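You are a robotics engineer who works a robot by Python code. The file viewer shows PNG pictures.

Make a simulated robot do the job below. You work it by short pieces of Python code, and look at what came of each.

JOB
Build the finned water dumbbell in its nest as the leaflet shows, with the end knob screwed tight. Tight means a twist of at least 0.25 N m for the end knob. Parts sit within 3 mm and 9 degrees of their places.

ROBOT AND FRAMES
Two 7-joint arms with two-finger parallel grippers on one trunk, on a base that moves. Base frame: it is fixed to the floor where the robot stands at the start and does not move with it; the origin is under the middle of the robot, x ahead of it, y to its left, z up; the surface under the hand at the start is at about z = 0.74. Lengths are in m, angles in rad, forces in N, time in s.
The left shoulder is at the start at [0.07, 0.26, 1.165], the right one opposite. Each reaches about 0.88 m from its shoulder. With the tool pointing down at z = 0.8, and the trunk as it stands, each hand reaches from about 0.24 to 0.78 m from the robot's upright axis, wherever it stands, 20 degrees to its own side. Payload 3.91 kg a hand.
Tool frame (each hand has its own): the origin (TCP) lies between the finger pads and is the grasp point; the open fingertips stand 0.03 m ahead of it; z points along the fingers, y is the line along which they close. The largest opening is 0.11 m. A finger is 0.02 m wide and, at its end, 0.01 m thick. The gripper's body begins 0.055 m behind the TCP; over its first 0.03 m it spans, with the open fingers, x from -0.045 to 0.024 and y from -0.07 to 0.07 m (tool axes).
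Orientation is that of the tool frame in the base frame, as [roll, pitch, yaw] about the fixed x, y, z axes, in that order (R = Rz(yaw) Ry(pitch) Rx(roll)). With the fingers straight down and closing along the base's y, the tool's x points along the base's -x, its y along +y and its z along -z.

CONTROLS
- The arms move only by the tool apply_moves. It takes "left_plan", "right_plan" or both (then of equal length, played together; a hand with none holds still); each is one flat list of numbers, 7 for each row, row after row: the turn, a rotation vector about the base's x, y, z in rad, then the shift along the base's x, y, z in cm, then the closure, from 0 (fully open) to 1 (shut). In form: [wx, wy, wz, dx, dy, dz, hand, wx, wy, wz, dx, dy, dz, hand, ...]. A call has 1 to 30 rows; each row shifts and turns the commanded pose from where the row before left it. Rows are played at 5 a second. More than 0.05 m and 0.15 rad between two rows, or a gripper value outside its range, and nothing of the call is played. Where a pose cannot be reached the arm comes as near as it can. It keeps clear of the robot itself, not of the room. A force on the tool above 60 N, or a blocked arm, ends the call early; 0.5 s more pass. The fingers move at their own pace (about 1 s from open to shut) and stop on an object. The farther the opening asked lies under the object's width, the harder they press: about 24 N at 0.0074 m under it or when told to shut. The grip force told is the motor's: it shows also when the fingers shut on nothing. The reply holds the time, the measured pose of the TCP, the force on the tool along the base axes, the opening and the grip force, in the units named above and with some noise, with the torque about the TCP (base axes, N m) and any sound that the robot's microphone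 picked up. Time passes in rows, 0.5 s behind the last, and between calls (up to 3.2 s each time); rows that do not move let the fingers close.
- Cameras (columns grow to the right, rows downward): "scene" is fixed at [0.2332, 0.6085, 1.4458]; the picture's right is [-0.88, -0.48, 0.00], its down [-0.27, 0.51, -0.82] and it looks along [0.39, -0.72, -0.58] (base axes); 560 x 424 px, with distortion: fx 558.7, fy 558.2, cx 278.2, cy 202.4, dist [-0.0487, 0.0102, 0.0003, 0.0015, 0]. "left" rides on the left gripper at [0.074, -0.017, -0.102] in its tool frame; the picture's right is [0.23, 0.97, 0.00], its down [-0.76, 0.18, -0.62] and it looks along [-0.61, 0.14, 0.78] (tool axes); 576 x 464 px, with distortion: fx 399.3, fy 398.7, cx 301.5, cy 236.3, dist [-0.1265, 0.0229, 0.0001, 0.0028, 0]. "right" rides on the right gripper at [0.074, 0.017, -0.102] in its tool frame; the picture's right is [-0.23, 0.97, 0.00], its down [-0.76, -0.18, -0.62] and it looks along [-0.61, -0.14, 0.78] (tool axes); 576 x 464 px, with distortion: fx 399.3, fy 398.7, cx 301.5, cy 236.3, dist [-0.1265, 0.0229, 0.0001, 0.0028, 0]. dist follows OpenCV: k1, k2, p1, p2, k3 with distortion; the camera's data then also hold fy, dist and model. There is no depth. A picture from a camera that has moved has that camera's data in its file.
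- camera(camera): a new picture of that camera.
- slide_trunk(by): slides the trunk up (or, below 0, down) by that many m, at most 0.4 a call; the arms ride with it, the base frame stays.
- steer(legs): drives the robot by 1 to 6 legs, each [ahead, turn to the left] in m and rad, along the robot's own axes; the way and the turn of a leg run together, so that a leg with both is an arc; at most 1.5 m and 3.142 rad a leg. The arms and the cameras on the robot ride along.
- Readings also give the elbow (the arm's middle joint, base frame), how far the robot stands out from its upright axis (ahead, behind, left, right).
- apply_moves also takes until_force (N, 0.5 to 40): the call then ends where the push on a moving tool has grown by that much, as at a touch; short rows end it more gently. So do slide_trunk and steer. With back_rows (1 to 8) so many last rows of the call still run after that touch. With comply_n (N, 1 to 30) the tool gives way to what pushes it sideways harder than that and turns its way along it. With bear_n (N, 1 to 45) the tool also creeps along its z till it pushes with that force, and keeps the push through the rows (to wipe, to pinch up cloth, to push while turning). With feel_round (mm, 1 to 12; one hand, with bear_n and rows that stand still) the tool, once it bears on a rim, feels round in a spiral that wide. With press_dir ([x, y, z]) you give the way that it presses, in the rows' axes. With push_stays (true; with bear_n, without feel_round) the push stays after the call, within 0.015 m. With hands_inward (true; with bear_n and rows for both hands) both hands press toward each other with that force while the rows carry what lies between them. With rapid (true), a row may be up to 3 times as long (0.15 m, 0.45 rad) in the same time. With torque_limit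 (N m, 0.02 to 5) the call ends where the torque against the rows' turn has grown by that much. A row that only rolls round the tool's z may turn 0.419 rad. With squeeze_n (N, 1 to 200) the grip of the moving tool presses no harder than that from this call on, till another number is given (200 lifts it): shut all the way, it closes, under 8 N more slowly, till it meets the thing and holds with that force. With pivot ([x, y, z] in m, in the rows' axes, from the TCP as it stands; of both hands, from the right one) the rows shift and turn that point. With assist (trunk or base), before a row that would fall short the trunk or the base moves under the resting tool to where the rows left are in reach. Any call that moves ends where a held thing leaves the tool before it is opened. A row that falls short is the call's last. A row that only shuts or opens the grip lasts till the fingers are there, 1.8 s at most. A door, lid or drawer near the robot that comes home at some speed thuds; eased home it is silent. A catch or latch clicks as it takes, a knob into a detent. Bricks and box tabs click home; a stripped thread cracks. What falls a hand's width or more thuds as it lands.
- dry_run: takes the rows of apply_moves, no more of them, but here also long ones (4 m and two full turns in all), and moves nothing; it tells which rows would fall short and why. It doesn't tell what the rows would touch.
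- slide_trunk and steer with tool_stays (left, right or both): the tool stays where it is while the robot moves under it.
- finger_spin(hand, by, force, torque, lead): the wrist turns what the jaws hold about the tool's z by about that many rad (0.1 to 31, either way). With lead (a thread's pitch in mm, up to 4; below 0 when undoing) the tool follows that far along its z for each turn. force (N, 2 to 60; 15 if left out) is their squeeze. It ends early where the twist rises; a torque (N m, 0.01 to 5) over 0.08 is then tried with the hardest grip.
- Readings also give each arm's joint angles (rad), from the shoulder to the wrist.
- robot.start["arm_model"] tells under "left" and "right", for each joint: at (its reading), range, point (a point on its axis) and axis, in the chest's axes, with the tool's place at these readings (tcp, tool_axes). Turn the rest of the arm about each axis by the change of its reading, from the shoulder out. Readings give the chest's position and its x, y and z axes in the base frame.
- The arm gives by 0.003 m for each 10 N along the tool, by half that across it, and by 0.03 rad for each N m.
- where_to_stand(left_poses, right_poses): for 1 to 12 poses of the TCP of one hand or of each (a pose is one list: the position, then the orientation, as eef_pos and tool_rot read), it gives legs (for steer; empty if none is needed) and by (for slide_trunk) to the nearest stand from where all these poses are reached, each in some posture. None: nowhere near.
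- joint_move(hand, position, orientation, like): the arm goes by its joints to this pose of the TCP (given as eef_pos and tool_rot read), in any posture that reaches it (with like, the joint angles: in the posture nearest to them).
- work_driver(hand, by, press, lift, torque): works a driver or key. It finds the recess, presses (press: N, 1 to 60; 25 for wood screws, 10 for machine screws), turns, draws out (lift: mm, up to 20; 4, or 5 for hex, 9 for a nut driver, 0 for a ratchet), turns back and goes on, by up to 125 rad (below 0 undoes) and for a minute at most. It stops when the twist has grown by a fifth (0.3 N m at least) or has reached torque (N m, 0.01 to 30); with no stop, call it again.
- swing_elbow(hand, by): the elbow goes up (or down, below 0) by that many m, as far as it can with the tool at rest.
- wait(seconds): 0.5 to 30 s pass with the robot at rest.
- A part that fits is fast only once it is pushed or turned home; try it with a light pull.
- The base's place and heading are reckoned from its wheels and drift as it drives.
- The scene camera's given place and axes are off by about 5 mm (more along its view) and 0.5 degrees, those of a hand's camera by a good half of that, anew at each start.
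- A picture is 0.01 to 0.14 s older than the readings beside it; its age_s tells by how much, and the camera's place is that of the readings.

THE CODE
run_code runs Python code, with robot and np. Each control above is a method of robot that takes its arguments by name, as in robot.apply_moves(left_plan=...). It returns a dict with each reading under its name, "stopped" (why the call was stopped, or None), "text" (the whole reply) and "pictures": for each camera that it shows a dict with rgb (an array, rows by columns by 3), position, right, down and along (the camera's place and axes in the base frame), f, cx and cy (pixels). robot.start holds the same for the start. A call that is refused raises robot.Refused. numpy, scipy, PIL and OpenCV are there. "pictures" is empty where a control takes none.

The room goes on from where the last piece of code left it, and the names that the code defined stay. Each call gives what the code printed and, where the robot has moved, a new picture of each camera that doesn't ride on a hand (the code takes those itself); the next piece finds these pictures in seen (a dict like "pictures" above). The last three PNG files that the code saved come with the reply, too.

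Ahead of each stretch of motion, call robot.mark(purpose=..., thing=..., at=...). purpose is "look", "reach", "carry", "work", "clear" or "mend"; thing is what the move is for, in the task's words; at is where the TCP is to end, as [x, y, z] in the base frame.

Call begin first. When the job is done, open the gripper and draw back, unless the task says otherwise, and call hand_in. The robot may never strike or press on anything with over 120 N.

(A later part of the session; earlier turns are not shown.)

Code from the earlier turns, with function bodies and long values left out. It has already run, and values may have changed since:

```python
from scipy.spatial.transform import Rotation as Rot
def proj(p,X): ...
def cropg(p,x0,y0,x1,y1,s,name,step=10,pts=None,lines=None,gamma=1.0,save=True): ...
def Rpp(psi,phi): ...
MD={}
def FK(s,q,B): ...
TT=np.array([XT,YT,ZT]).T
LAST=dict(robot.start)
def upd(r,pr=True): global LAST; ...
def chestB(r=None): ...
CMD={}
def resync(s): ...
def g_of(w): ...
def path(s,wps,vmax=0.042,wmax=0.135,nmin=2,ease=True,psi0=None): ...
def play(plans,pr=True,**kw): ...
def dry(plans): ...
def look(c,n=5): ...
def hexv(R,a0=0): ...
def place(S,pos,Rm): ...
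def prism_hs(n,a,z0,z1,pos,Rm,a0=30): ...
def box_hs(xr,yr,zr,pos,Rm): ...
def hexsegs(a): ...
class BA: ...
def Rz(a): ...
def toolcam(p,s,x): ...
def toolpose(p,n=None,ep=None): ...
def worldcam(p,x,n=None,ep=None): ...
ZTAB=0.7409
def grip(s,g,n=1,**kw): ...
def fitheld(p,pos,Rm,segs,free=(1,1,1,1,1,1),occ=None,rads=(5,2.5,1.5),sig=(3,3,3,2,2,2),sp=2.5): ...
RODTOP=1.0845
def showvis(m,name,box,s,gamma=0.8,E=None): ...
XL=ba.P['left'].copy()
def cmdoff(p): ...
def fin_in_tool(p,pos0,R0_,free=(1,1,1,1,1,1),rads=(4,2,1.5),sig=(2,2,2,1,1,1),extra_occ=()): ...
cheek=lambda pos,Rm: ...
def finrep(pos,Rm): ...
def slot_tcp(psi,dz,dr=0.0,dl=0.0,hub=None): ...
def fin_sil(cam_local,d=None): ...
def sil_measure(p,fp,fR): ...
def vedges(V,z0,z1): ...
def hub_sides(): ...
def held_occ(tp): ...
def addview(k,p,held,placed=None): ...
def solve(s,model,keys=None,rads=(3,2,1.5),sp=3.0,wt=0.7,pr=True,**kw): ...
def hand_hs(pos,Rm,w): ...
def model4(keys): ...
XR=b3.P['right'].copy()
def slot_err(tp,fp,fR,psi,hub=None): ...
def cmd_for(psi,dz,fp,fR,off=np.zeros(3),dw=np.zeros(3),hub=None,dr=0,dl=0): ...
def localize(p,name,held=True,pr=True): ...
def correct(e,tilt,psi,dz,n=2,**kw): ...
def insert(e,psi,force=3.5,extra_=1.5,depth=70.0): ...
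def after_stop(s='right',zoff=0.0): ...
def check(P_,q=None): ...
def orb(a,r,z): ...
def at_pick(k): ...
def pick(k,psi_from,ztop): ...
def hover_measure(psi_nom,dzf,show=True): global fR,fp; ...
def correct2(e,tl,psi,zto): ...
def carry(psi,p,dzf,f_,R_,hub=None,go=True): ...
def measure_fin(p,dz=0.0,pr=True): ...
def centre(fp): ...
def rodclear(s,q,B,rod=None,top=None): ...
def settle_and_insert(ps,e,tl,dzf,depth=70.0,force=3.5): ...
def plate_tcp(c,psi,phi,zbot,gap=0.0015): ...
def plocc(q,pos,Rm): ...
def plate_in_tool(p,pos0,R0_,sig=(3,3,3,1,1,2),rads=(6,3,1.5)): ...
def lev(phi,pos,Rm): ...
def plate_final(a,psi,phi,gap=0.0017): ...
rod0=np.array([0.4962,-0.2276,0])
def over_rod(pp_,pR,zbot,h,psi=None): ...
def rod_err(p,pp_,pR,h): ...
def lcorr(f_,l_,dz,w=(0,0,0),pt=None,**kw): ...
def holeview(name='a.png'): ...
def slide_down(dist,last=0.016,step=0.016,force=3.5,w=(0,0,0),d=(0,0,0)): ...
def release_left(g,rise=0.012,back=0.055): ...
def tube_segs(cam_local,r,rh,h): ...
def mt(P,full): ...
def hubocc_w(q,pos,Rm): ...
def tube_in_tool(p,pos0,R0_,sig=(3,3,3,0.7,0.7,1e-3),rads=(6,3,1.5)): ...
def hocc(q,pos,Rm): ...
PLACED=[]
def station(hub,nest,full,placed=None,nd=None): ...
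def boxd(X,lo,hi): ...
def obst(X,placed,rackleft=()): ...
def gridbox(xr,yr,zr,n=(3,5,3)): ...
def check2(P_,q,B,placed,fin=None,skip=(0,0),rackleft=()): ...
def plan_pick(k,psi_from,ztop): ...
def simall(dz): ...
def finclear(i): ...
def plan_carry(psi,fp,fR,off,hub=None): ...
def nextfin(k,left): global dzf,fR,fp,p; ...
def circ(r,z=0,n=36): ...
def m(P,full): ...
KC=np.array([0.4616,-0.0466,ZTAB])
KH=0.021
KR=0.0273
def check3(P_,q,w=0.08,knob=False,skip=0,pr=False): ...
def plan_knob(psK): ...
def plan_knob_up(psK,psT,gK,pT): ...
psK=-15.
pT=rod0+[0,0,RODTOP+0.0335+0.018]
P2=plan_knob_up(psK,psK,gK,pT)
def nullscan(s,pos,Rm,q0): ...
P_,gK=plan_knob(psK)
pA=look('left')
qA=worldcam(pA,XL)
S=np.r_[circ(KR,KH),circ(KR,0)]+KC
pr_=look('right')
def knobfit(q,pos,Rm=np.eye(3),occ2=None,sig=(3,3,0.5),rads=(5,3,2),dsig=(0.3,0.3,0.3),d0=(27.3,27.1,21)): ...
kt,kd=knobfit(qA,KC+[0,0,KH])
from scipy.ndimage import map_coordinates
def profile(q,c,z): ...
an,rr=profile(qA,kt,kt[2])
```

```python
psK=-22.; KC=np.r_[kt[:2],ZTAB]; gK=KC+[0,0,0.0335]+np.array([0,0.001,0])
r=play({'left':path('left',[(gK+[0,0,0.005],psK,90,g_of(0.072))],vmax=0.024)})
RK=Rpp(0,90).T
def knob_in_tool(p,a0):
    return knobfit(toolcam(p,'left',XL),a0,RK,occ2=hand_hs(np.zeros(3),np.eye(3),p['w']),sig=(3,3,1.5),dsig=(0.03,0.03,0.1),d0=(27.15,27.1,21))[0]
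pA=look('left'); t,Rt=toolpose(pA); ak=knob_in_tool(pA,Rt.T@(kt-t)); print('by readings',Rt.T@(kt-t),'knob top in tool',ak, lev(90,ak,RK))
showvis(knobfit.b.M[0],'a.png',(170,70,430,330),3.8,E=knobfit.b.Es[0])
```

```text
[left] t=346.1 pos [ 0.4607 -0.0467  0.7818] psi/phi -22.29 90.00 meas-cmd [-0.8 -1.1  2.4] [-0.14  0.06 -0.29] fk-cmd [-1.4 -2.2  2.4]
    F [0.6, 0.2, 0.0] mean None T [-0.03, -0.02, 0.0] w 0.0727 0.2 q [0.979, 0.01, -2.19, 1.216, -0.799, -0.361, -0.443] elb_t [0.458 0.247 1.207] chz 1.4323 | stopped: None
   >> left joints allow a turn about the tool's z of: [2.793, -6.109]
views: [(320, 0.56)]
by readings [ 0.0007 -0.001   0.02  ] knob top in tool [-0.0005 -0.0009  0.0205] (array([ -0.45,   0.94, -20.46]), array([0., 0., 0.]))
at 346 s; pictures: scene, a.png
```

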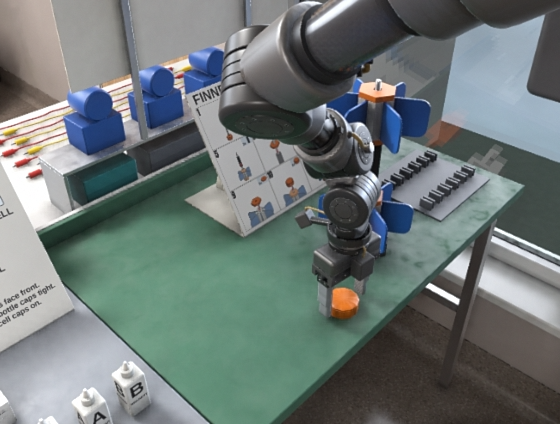

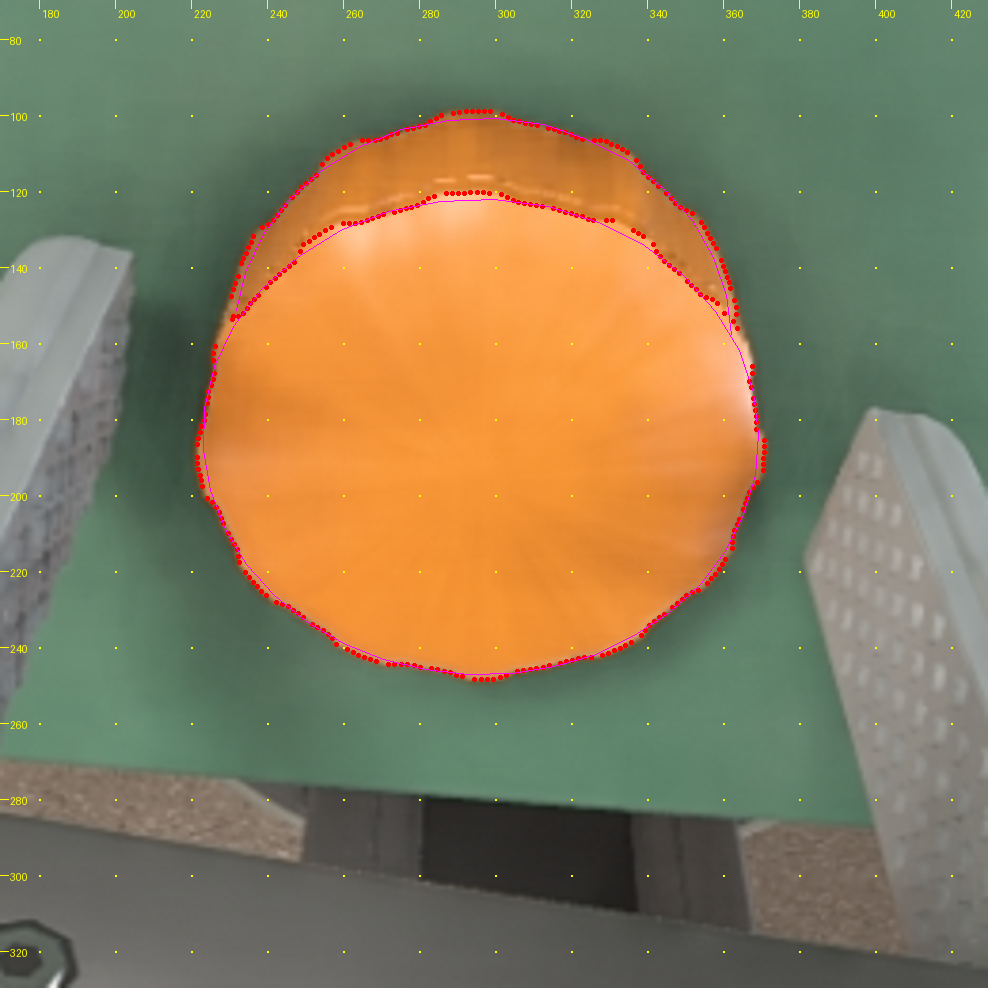

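```python
d=Rz(psK)@np.array([-0.0001,0.0006,-0.007]); p,Rm=CMD['left']
r=play({'left':[(p+d*[1,1,0.6],Rm,g_of(0.068)),(p+d,Rm,g_of(0.064))]},until_force=4)
pA=look('left'); t,Rt=toolpose(pA); ak=knob_in_tool(pA,np.array([0,0,0.013])); print('by readings',Rt.T@(kt-t),lev(90,ak,RK)[0])
if not r['stopped'] and abs(ak[0])<0.0012 and 0.0115<ak[2]<0.015:
    grip('left',1.0)
    pA=look('left'); t,Rt=toolpose(pA); ak=knob_in_tool(pA,ak); print('by readings',Rt.T@(kt-t),lev(90,ak,RK)[0]); RtK=Rt; pKG=pA
showvis(knobfit.b.M[0],'a.png',(170,70,430,330),3.8,E=knobfit.b.Es[0])
```

```text
[left] t=347.0 pos [ 0.4596 -0.0461  0.7748] psi/phi -22.17 89.89 meas-cmd [-2.  -1.1  2.4] [-0.18 -0.05 -0.17] fk-cmd [-0.2  0.2  1.9]
    F [0.4, 0.2, -0.5] mean None T [-0.01, 0.02, -0.01] w 0.0643 0.1 q [0.965, 0.009, -2.197, 1.187, -0.782, -0.354, -0.461] elb_t [0.453 0.25  1.203] chz 1.4323 | stopped: None
   >> left joints allow a turn about the tool's z of: [2.793, -6.109]
views: [(306, 0.51)]
by readings [0.0009 0.0007 0.0126] [  0.04  -1.01 -13.28]
[left] t=348.0 pos [ 0.46   -0.0463  0.7747] psi/phi -22.17 90.00 meas-cmd [-1.6 -1.3  2.3] [-0.14  0.06 -0.17] fk-cmd [-0.2 -0.6  2. ]
    F [0.1, 1.0, 0.1] mean [-0.02, 0.15, 0.01] T [-0.01, 0.0, 0.01] w 0.0529 23.6 q [0.965, 0.007, -2.196, 1.185, -0.784, -0.353, -0.463] elb_t [0.457 0.246 1.202] chz 1.4323 | stopped: None
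   >> left joints allow a turn about the tool's z of: [2.793, -6.109]
views: [(275, 0.45)]
by readings [0.0004 0.0004 0.0127] [ -0.15  -0.05 -13.07]
at 348 s; pictures: scene, a.png
```

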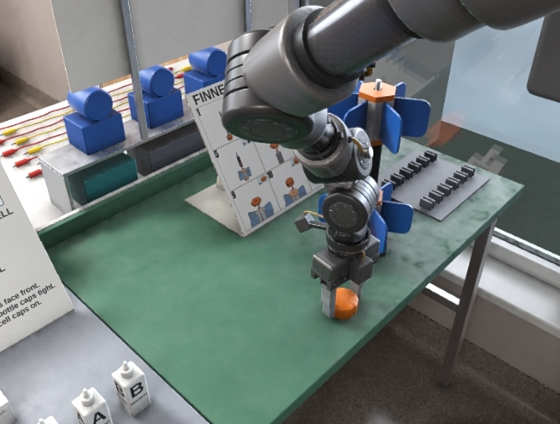

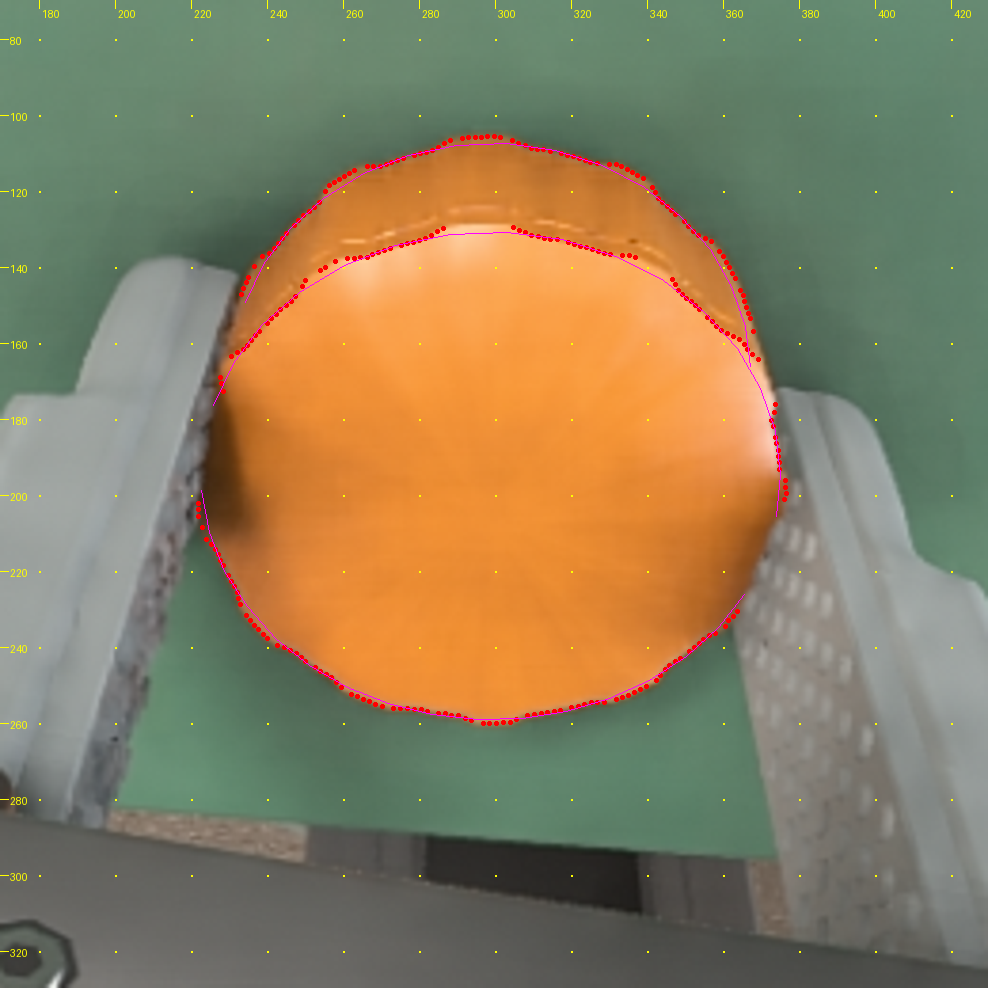

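```python
KB=np.array([0.0,0.0,0.0339])  # knob's underside in the tool frame
rodU=np.array([0.4965,-0.2279,0])
psT=110.; gK=CMD['left'][0]; pT=rodU+[0,0,RODTOP+KB[2]+0.018-0.002]+np.array([0.0005,0.001,0])
d=(pT-gK)*[1,1,0]; at=lambda f,z: np.r_[(gK+f*d)[:2],z]
P2=path('left',[(gK+[0,0,0.03],psK+2,90,1),(at(-0.03,0.92),psK+22,90,1),(at(0.0,1.07),psK+0.52*(psT-psK),90,1),(at(0.35,pT[2]-0.003),psK+0.76*(psT-psK),90,1),(at(0.75,pT[2]+0.003),psK+0.92*(psT-psK),90,1),(pT,psT,90,1)],vmax=0.04)
P2+=[(pT-[0,0,z],Rpp(psT,90),1) for z in (0.006,0.010)]
q,ok,c=check3(P2,np.array(LAST['left_joint angles']),w=0.055,knob=True,pr=True)
dry({'left':P2})
spin=[(pT-[0,0,0.025],Rpp(psT-a,90),1) for a in range(0,301,30)]
dry({'left':P2[::2]+spin})
```

```text
0 True [0.458 0.076 0.792] [ 1.    0.03 -2.17  1.26 -0.83 -0.38 -0.4 ] [0.049 0.041 0.078 0.083] [0.46 0.26 1.21]
1 True [0.457 0.077 0.831] [ 1.06  0.07 -2.11  1.41 -0.93 -0.42 -0.25] [0.051 0.056 0.078 0.084] [0.48 0.27 1.23]
2 True [0.456 0.079 0.87 ] [ 1.11  0.11 -2.04  1.55 -1.04 -0.45 -0.06] [0.055 0.048 0.077 0.086] [0.49 0.28 1.25]
3 True [0.455 0.081 0.907] [ 1.15  0.13 -1.98  1.67 -1.14 -0.46  0.17] [0.066 0.039 0.08  0.091] [0.49 0.29 1.27]
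4 True [0.455 0.081 0.94 ] [ 1.19  0.15 -1.93  1.76 -1.23 -0.44  0.38] [0.081 0.033 0.074 0.105] [0.5  0.3  1.28]
5 True [0.455 0.081 0.969] [ 1.23  0.15 -1.88  1.84 -1.31 -0.42  0.59] [0.081 0.031 0.072 0.094] [0.51 0.3  1.3 ]
6 True [0.456 0.08  0.995] [ 1.27  0.16 -1.84  1.9  -1.36 -0.38  0.78] [0.086 0.034 0.071 0.088] [0.51 0.3  1.31]
7 True [0.456 0.079 1.019] [ 1.31  0.16 -1.81  1.95 -1.41 -0.34  0.97] [0.094 0.037 0.072 0.086] [0.52 0.3  1.33]
8 True [0.456 0.078 1.04 ] [ 1.34  0.15 -1.77  1.99 -1.45 -0.3   1.14] [0.105 0.051 0.07  0.085] [0.52 0.3  1.34]
9 True [0.457 0.077 1.06 ] [ 1.38  0.15 -1.75  2.03 -1.47 -0.26  1.32] [0.116 0.064 0.068 0.084] [0.52 0.3  1.36]
10 True [0.458 0.074 1.078] [ 1.43  0.14 -1.74  2.06 -1.47 -0.21  1.48] [0.127 0.079 0.066 0.082] [0.53 0.29 1.37]
11 True [0.463 0.065 1.097] [ 1.48  0.12 -1.73  2.05 -1.47 -0.16  1.63] [0.136 0.095 0.058 0.071] [0.53 0.29 1.39]
12 True [0.47  0.05  1.114] [ 1.52  0.09 -1.71  2.01 -1.47 -0.11  1.75] [0.142 0.111 0.05  0.06 ] [0.53 0.27 1.41]
13 True [0.479 0.032 1.126] [ 1.55  0.04 -1.69  1.95 -1.47 -0.07  1.87] [0.146 0.119 0.047 0.052] [0.53 0.26 1.42]
14 True [0.488 0.013 1.132] [ 1.56  0.   -1.68  1.88 -1.47 -0.04  1.96] [0.147 0.118 0.046 0.047] [0.53 0.24 1.43]
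15 True [ 0.499 -0.009  1.135] [ 1.57 -0.05 -1.68  1.78 -1.47 -0.03  2.05] [0.138 0.112 0.048 0.045] [0.53 0.22 1.43]
16 True [ 0.511 -0.034  1.137] [ 1.57 -0.11 -1.68  1.65 -1.47 -0.01  2.12] [0.128 0.108 0.049 0.035] [0.53 0.2  1.43]
17 True [ 0.525 -0.061  1.137] [ 1.57 -0.18 -1.68  1.5  -1.46  0.01  2.17] [0.12  0.108 0.036 0.019] [0.52 0.17 1.43]
18 True [ 0.534 -0.081  1.135] [ 1.57 -0.24 -1.69  1.38 -1.46  0.02  2.2 ] [0.116 0.106 0.028 0.018] [0.51 0.15 1.43]
19 True [ 0.539 -0.091  1.134] [ 1.57 -0.27 -1.69  1.32 -1.45  0.03  2.2 ] [0.115 0.105 0.03  0.016] [0.51 0.14 1.43]
20 True [ 0.539 -0.091  1.128] [ 1.56 -0.27 -1.7   1.31 -1.45  0.02  2.2 ] [0.109 0.099 0.026 0.01 ] [0.51 0.14 1.42]
21 True [ 0.539 -0.091  1.124] [ 1.55 -0.27 -1.71  1.31 -1.44  0.02  2.2 ] [0.105 0.095 0.024 0.006] [0.51 0.14 1.42]
22 rows ok True clear arm/body/fingers/knob [0.049 0.031 0.024 0.006] margin 0.00 dq 0.22 [ 1.55 -0.27 -1.71  1.31 -1.44  0.02  2.2 ]
22 rows: every row is in reach
22 rows: every row is in reach
at 348 s; pictures: scene
```

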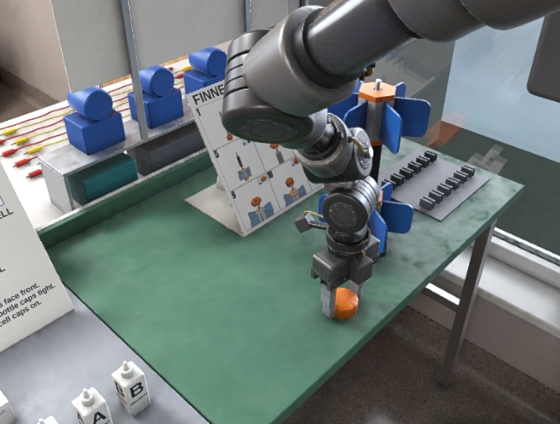

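```python
robot.mark(purpose='carry',thing='end knob',at=[float(v) for v in rodU+[0,0,RODTOP+KB[2]-0.004]])
r=play({'left':P2})
pA=look('left'); t,Rt=toolpose(pA); ak=knob_in_tool(pA,ak); print(lev(90,ak,RK)[0], 'underside',(t+Rt@KB-rodU-[0,0,RODTOP])*1000, 'tilt',np.degrees(Rot.from_matrix(Rt@Rpp(psT,90).T).as_rotvec()))
cropg(pA,150,0,450,300,3.3,'a.png',step=20)
pr_=look('right'); cropg(pr_,280,200,390,310,8,'b.png',step=20)
```

```text
[left] t=352.7 pos [ 0.4972 -0.2272  1.1274] psi/phi 109.55 90.23 meas-cmd [ 0.2 -0.3  3. ] [-0.2  -0.11 -0.45] fk-cmd [-0.3  0.6  1.4]
    F [-0.5, 0.3, -0.2] mean None T [-0.01, -0.01, -0.01] w 0.0529 23.9 q [1.698, -0.297, -1.922, 1.386, -1.21, 0.187, 2.3] elb_t [0.506 0.133 1.465] chz 1.4325 | stopped: None
   >> left joints allow a turn about the tool's z of: [5.411, -0.698]
views: [(224, 0.56)]
[ -0.16  -0.05 -12.83] underside [0.4907 0.5069 8.0563] tilt [-0.1483 -0.1065 -0.4391]
at 353 s; pictures: scene, a.png, b.png
```

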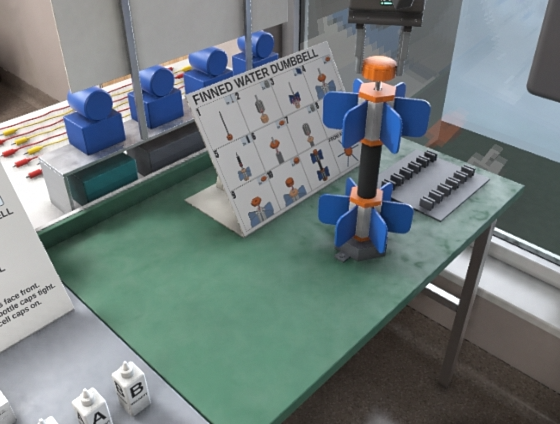

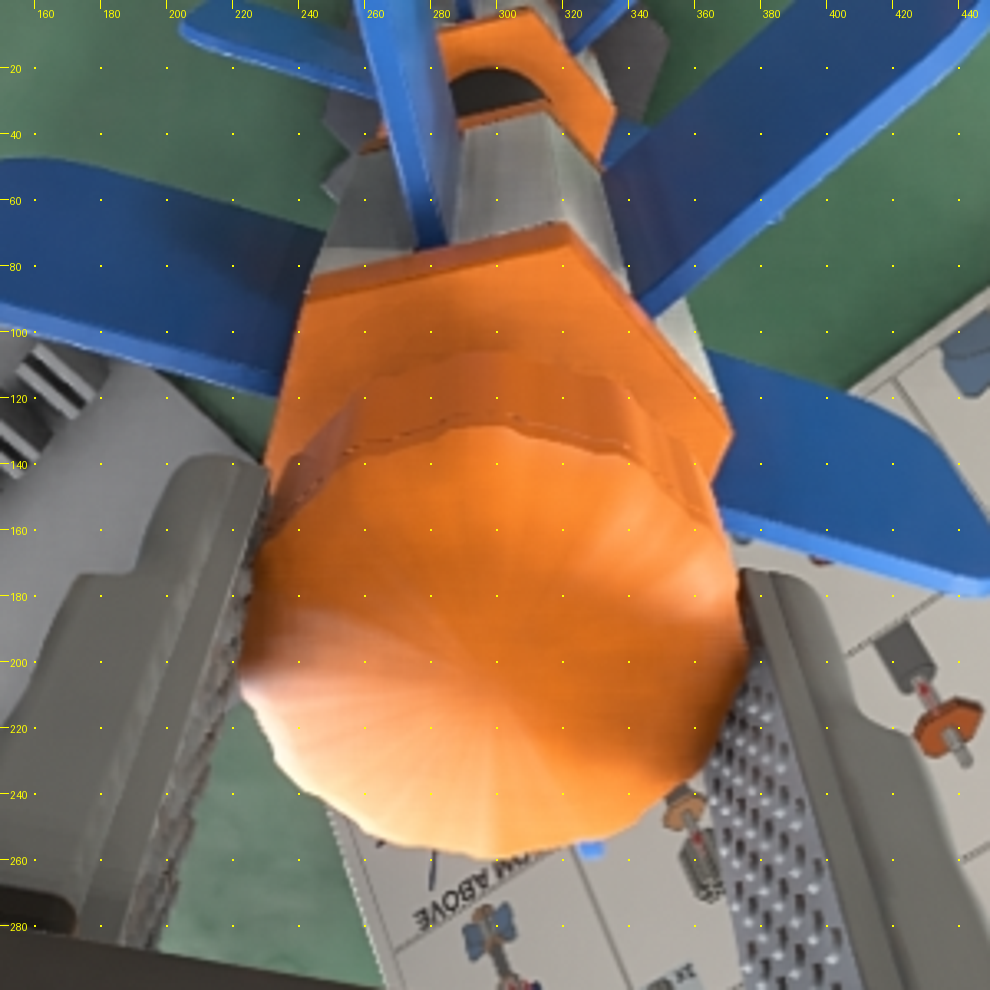

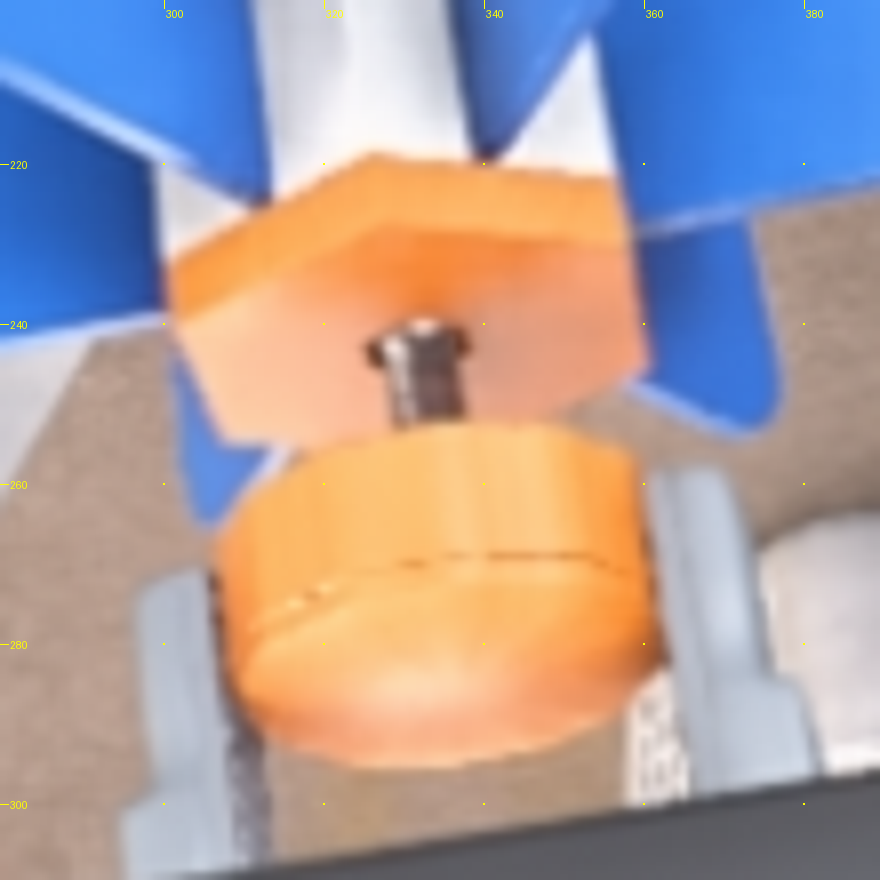

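```python
ZP=1.0683
aa=0.0292
TOPS=np.r_[hexsegs(aa),hexsegs(aa)-[0,0,0.01],hexsegs(aa)-[0,0,0.08],vedges(hexv(aa/np.cos(np.pi/6)),-0.08,0)]
def topfit(p,held=True,show=True,kz=None):
    q=worldcam(p,XL if p['cam']=='left' else XR); t,Rt=toolpose(p)
    def oc(q_,pos,Rm):
        o=[prism_hs(6,aa,-0.09,0,pos,Rm)]+hand_hs(t,Rt,p['w'])
        if held: o.append(prism_hs(24,0.0288,0.012,0.035,t,Rt))
        if kz is not None: o.append(prism_hs(24,0.0288,kz,kz+0.022,pos,Rm))
        for ps_,zt in PLACED: o.append(box_hs((0.025,0.0905),(-0.0032,0.0032),(-0.071,0.001),np.r_[pos[:2],zt],Rz(ps_)))
        return o
    pos,Rm=fitheld(q,np.r_[rodU[:2],ZP],Rz(-15.2),TOPS,free=(1,1,1,0,0,1),occ=oc,rads=(4,2,1.3),sig=(2,2,0.5,1,1,1.5),sp=2)
    if show: showvis(fitheld.b.M[0],'a.png',(190,0,410,220),4.5,E=fitheld.b.Es[0])
    err=(t+Rt@KB-pos)*1000
    print('plate top',pos,np.round(np.degrees(Rot.from_matrix(Rm).as_rotvec()[2]),2),'knob underside - plate top centre',np.round(err,2)); return pos,err
pos,err=topfit(pA)
```

```text
views: [(242, 0.34)]
plate top [ 0.4957 -0.2277  1.0687] -15.01 knob underside - plate top centre [ 1.3   0.29 23.82]
at 353 s; pictures: a.png
```

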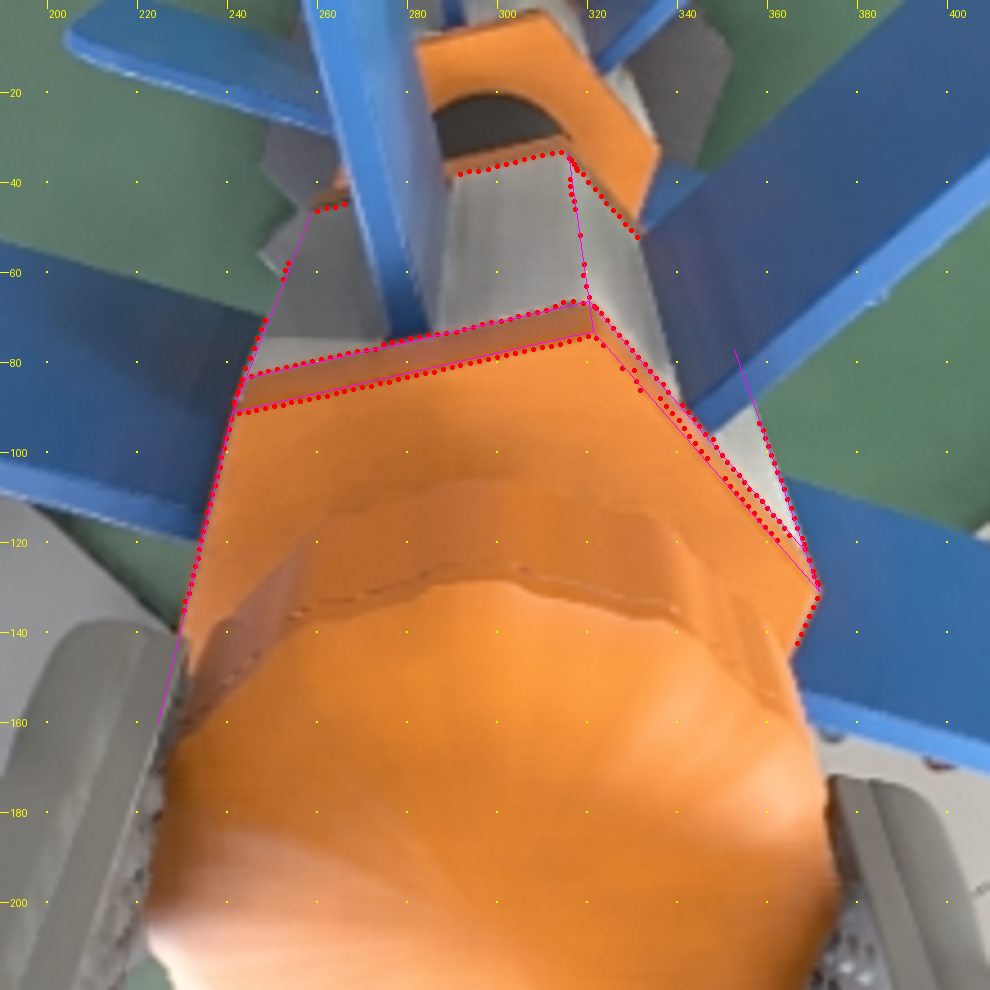

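```python
p,Rm=CMD['left']; p1=p+np.array([-0.0008,-0.0001,0])
r=play({'left':[(p1-[0,0,z],Rm,1) for z in (0.0015,0.004,0.0055)]})
pA=look('left'); pos,err=topfit(pA)
pr_=look('right'); cropg(pr_,280,200,390,310,8,'b.png',step=20)
```

```text
[left] t=353.8 pos [ 0.4956 -0.2268  1.1201] psi/phi 109.84 90.06 meas-cmd [-0.6  0.2  1.2] [-0.   -0.16 -0.16] fk-cmd [-0.7  0.1  1.8]
    F [0.3, -0.6, -0.4] mean None T [0.01, -0.03, 0.0] w 0.0529 24.2 q [1.686, -0.298, -1.925, 1.382, -1.206, 0.178, 2.306] elb_t [0.506 0.134 1.462] chz 1.4325 | stopped: None
   >> left joints allow a turn about the tool's z of: [5.411, -0.698]
views: [(258, 0.29)]
plate top [ 0.4959 -0.2275  1.0687] -14.88 knob underside - plate top centre [-0.55  0.22 17.87]
at 354 s; pictures: scene, a.png, b.png
```

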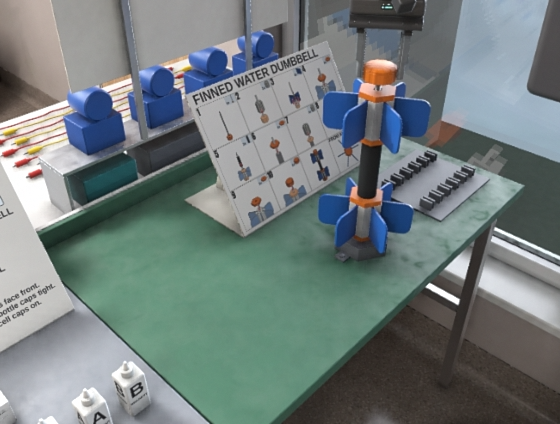

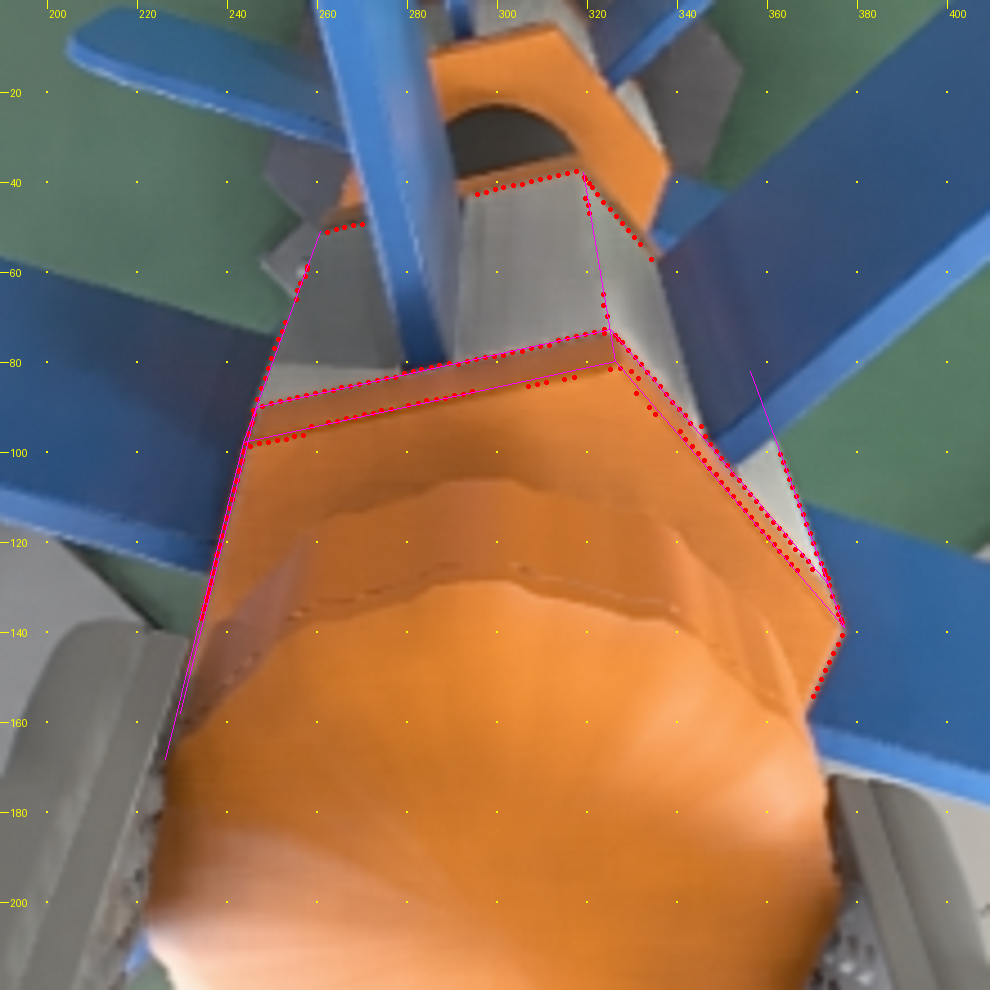

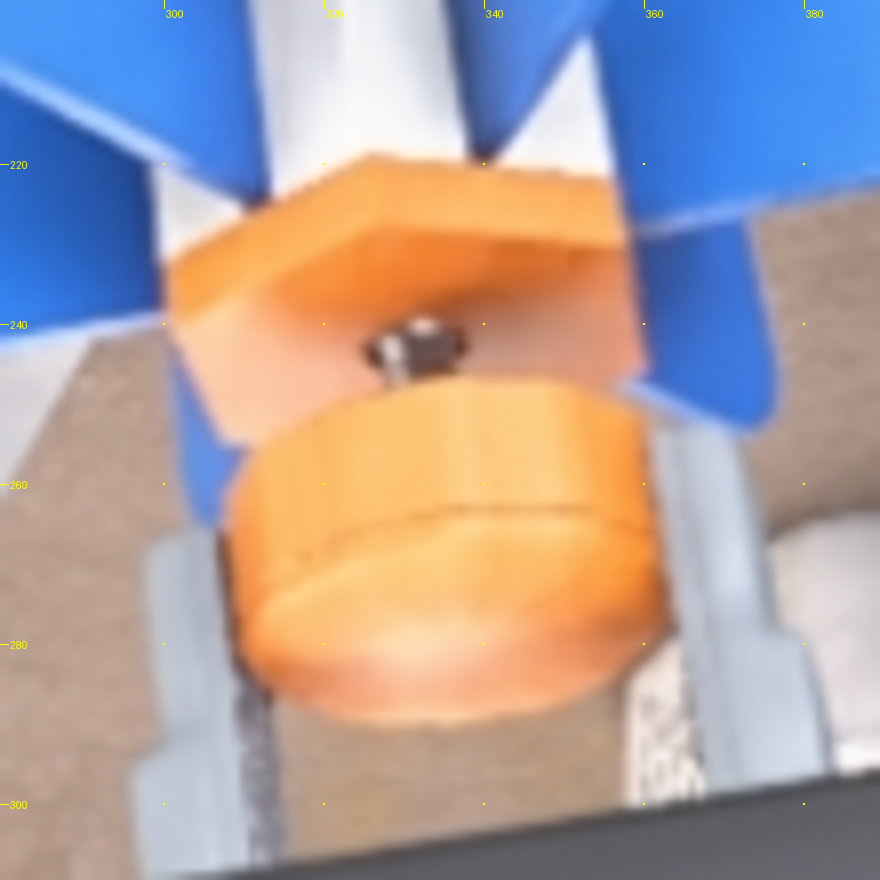

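```python
p,Rm=CMD['left']; p1=p+np.array([0.00015,0,0])
r=play({'left':[(p1-[0,0,z/1000],Rm,1) for z in np.arange(1.5,18.1,1.5)]},until_force=3)
pA=look('left'); pos,err=topfit(pA); print(lev(90,knob_in_tool(pA,ak),RK)[0])
pr_=look('right'); cropg(pr_,280,200,390,310,8,'b.png',step=20)
```

```text
[left] t=356.3 pos [ 0.496  -0.2277  1.1098] psi/phi 109.84 90.06 meas-cmd [-0.3 -0.7  8.9] [-0.02 -0.11 -0.16] fk-cmd [-0.7  0.1  8. ]
    F [-0.3, -0.5, -0.2] mean None T [0.03, -0.03, 0.01] w 0.0529 23.8 q [1.663, -0.302, -1.939, 1.37, -1.197, 0.162, 2.297] elb_t [0.505 0.133 1.455] chz 1.4325 | stopped: stopped in row 10 (left hand): the force on the tool changed by as much as was asked; the commanded pose now lies on the row's line, as far along as the tool got
   >> left joints allow a turn about the tool's z of: [5.411, -0.698]
   >> stopped in row 10 (left hand): the force on the tool changed by as much as was asked; the commanded pose now lies on the row's line, as far along as the tool got
views: [(277, 0.23)]
plate top [ 0.4956 -0.2277  1.0691] -15.05 knob underside - plate top centre [0.24 0.07 6.08]
views: [(262, 0.45)]
[ -0.25  -0.06 -12.99]
at 356 s; pictures: scene, a.png, b.png
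```

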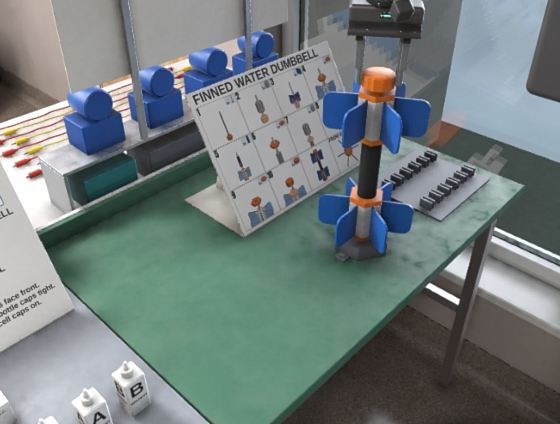

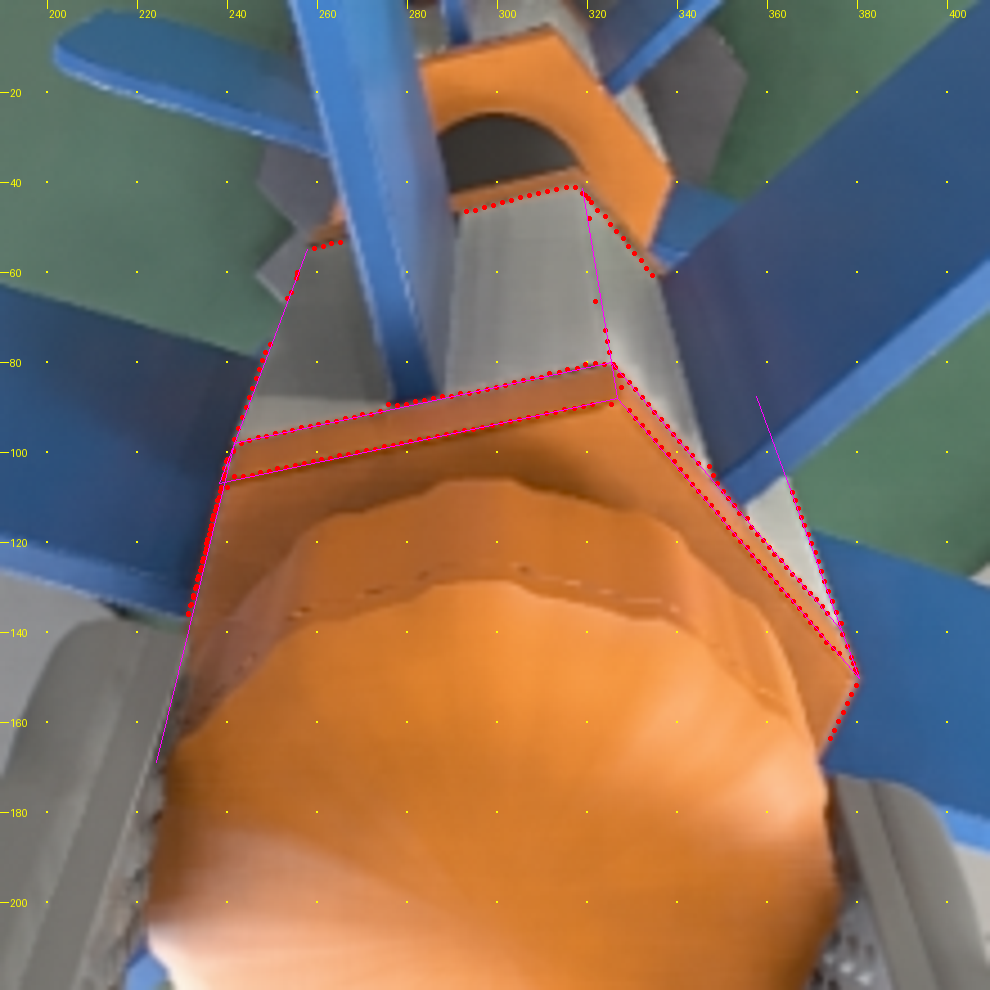

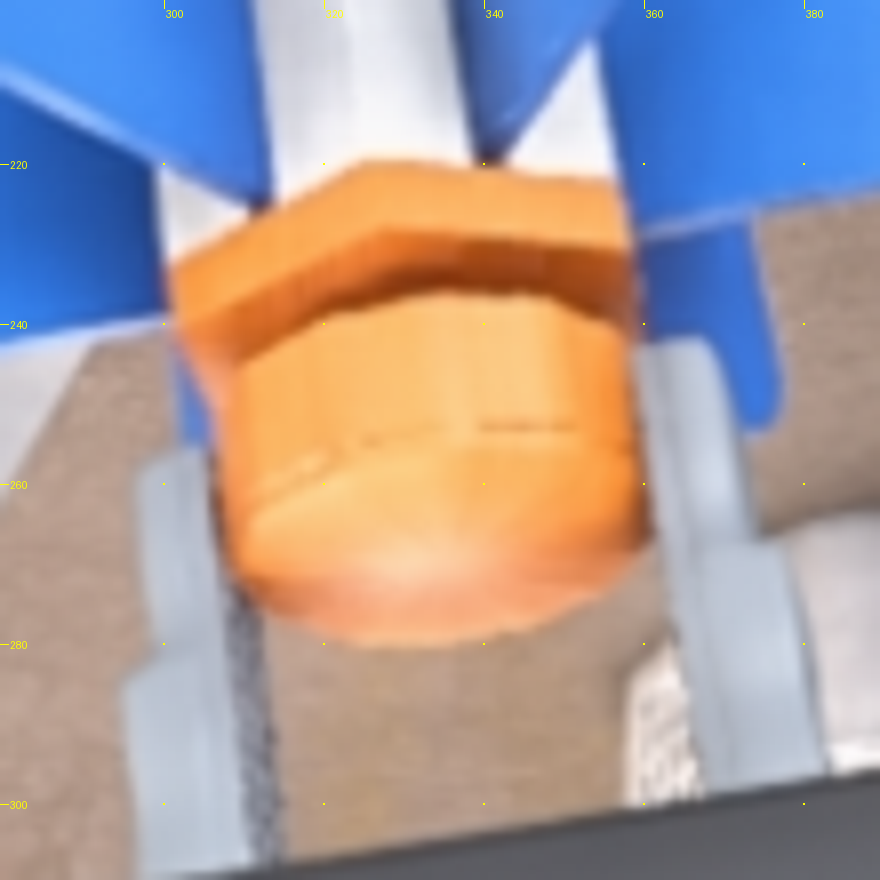

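```python
after_stop('left'); prK0=pr_
p,Rm=CMD['left']; print(Rm[:,2])
robot.mark(purpose='work',thing='end knob',at=[float(v) for v in np.r_[rodU[:2],ZP+KB[2]]])
steps=[0.0,0.1,0.2]+[0.35]*11+[0.2,0.1]
an=np.cumsum(steps)
r=play({'left':[(p,Rot.from_rotvec(Rm[:,2]*a).as_matrix()@Rm,1) for a in an]},bear_n=4,torque_limit=0.15)
print(r['text'])
pA=look('left'); pos,err=topfit(pA); print(lev(90,knob_in_tool(pA,ak),RK)[0])
pr_=look('right'); cropg(pr_,280,200,390,310,8,'b.png',step=20)
```

```text
[-0.  0. -1.]
[left] t=360.0 pos [ 0.4951 -0.2287  1.1066] psi/phi -145.36 90.17 meas-cmd [-1.2 -1.7 -2.5] [ 0.07 -0.16 -0.39] fk-cmd [-0.8  0.1 -1.8]
    F [0.9, -0.8, 4.0] mean None T [0.0, -0.01, 0.06] w 0.0529 24.4 q [1.906, -0.429, -2.328, 1.464, -0.695, 0.386, -1.892] elb_t [0.477 0.09  1.523] chz 1.4325 | stopped: None
   >> left joints allow a turn about the tool's z of: [1.047, -5.236]
clock: 360.0
left_eef_pos: [0.4951, -0.2287, 1.1066]
left_tool_rot: [-3.141, 0.003, -2.537]
left_contact_force: [0.9, -0.8, 4.0]
left_torque: [0.0, -0.01, 0.06]
left_width: 0.0529
left_finger_force: 24.4
left_joint angles: [1.906, -0.429, -2.328, 1.464, -0.695, 0.386, -1.892]
left_elbow: [0.4842, -0.0369, 1.5232]
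right_eef_pos: [0.5493, -0.4766, 1.1968]
right_tool_rot: [-3.136, 0.384, -1.315]
right_contact_force: [0.4, 0.2, -0.1]
right_torque: [0.0, -0.05, -0.01]
right_width: 0.0904
right_finger_force: 0.0
right_joint angles: [1.831, 0.654, -2.075, 1.299, -1.232, 0.67, 0.141]
right_elbow: [0.3284, -0.5605, 1.5014]
left joints allow a turn about the tool's z of: [1.047, -5.236]
trunk travel left (down, up): [-0.942, -0.002]
robot x, y, heading: [0.0849, -0.011, -0.262]
stands out: [0.665, 0.284, 0.335, 0.551]
chest position: [0.083, -0.0106, 1.4325]
chest axes: [[0.9656, -0.2602, 0.0], [0.2602, 0.9656, 0.0003], [-0.0001, -0.0003, 1.0]]
views: [(263, 0.22)]
plate top [ 0.4953 -0.2278  1.0684] -15.44 knob underside - plate top centre [-0.14  0.38  4.91]
views: [(260, 0.74)]
[  1.11  -0.02 -11.56]
at 360 s; pictures: scene, a.png, b.png
```

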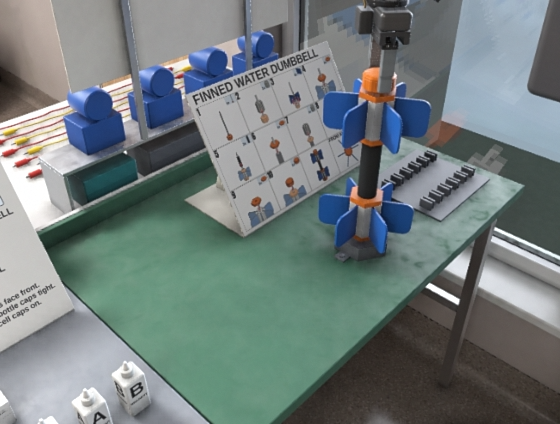

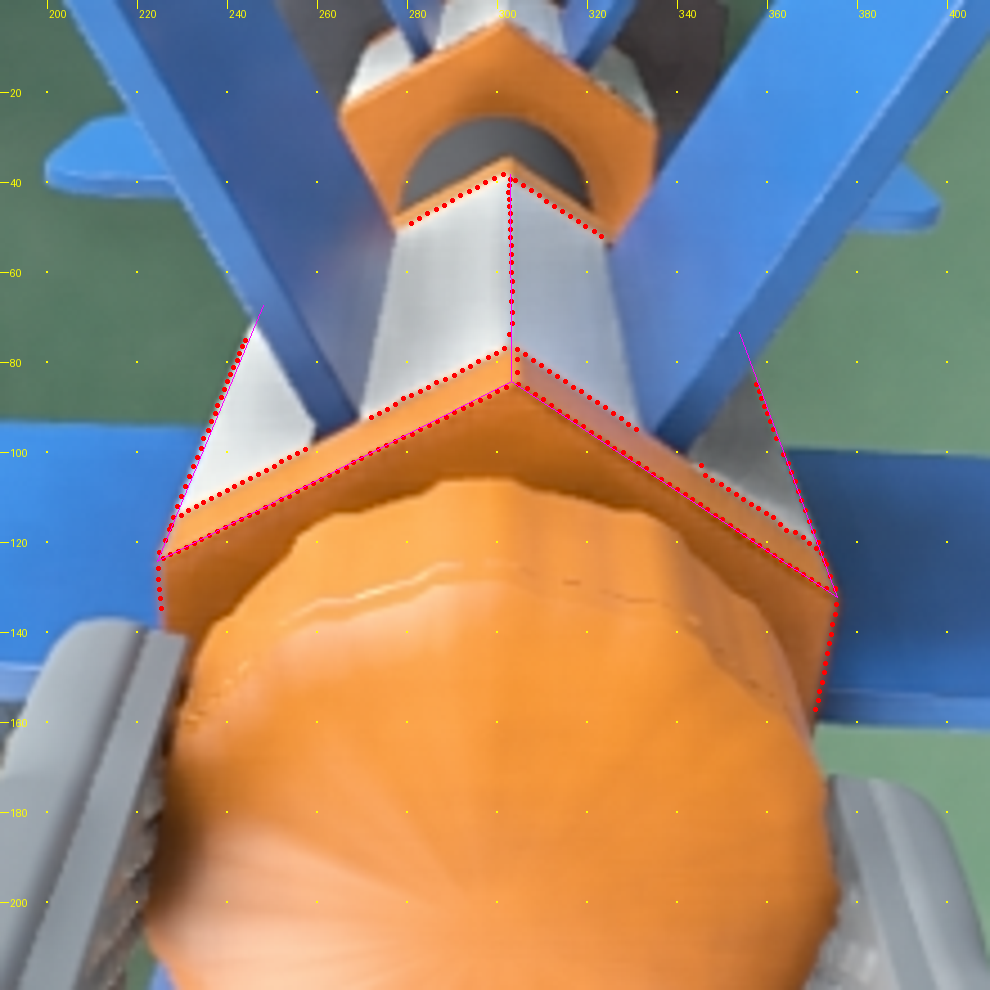

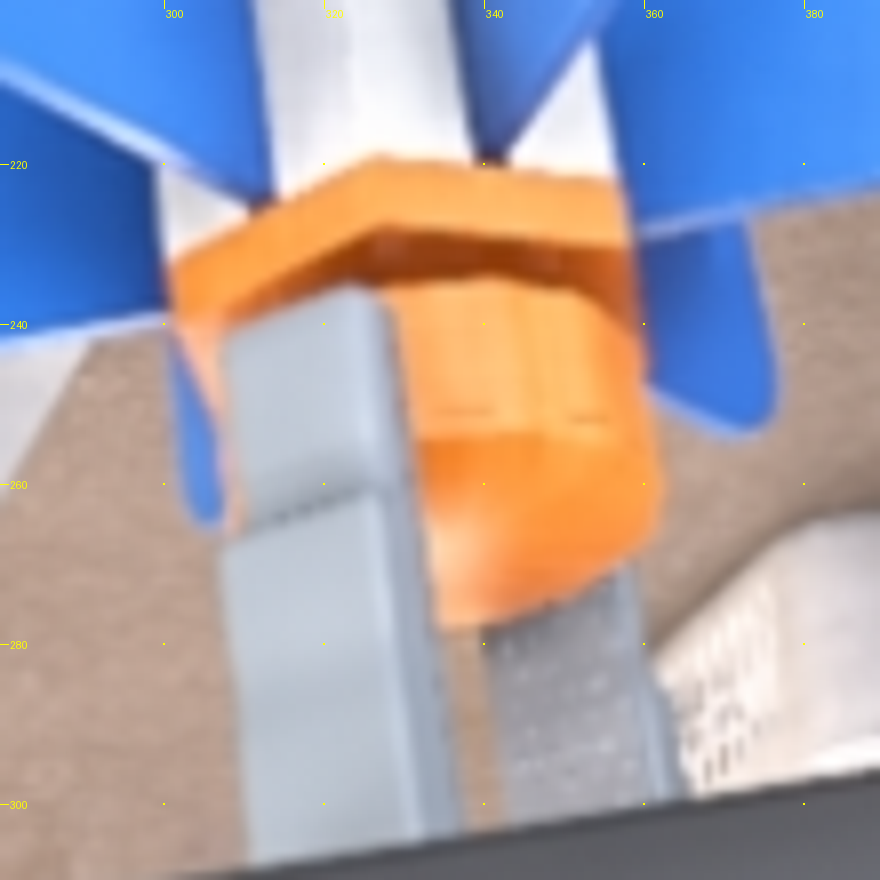

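```python
prK1=pr_
r=robot.finger_spin(hand='left',by=6.3,force=18,torque=0.4,lead=1.5); upd(r,False); print(r['text']); resync('left')
pA=look('left'); pos,err=topfit(pA)
pr_=look('right'); cropg(pr_,280,200,390,310,8,'b.png',step=20)
```

```text
clock: 407.2
left_eef_pos: [0.4947, -0.227, 1.1111]
left_tool_rot: [3.138, 0.012, -2.577]
left_contact_force: [-0.8, 0.3, -0.1]
left_mean force: [-0.09, -0.04, 0.16]
left_torque: [-0.04, -0.02, -0.01]
left_width: 0.0671
left_finger_force: 0.1
left_joint angles: [1.766, -0.346, -2.08, 1.408, -1.038, 0.269, -2.107]
left_elbow: [0.5115, -0.0142, 1.482]
right_eef_pos: [0.5487, -0.4769, 1.2065]
right_tool_rot: [-3.136, 0.384, -1.315]
right_contact_force: [0.7, 0.4, 0.5]
right_mean force: [0.14, 0.01, 0.25]
right_torque: [0.01, 0.03, 0.01]
right_width: 0.0904
right_finger_force: 0.1
right_joint angles: [1.854, 0.654, -2.075, 1.302, -1.253, 0.682, 0.138]
right_elbow: [0.3256, -0.5607, 1.5048]
trunk travel left (down, up): [-0.94, 0.0]
robot x, y, heading: [0.0849, -0.011, -0.262]
stands out: [0.664, 0.284, 0.333, 0.551]
chest position: [0.0835, -0.0106, 1.4298]
chest axes: [[0.9656, -0.2602, -0.0002], [0.2602, 0.9656, 0.0002], [0.0001, -0.0003, 1.0]]
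fingers rolled: 6.301
strokes: 8
views: [(273, 0.18)]
plate top [ 0.4959 -0.2281  1.0682] -16.19 knob underside - plate top centre [-0.85  1.33  8.39]
at 407 s; pictures: scene, a.png, b.png
```

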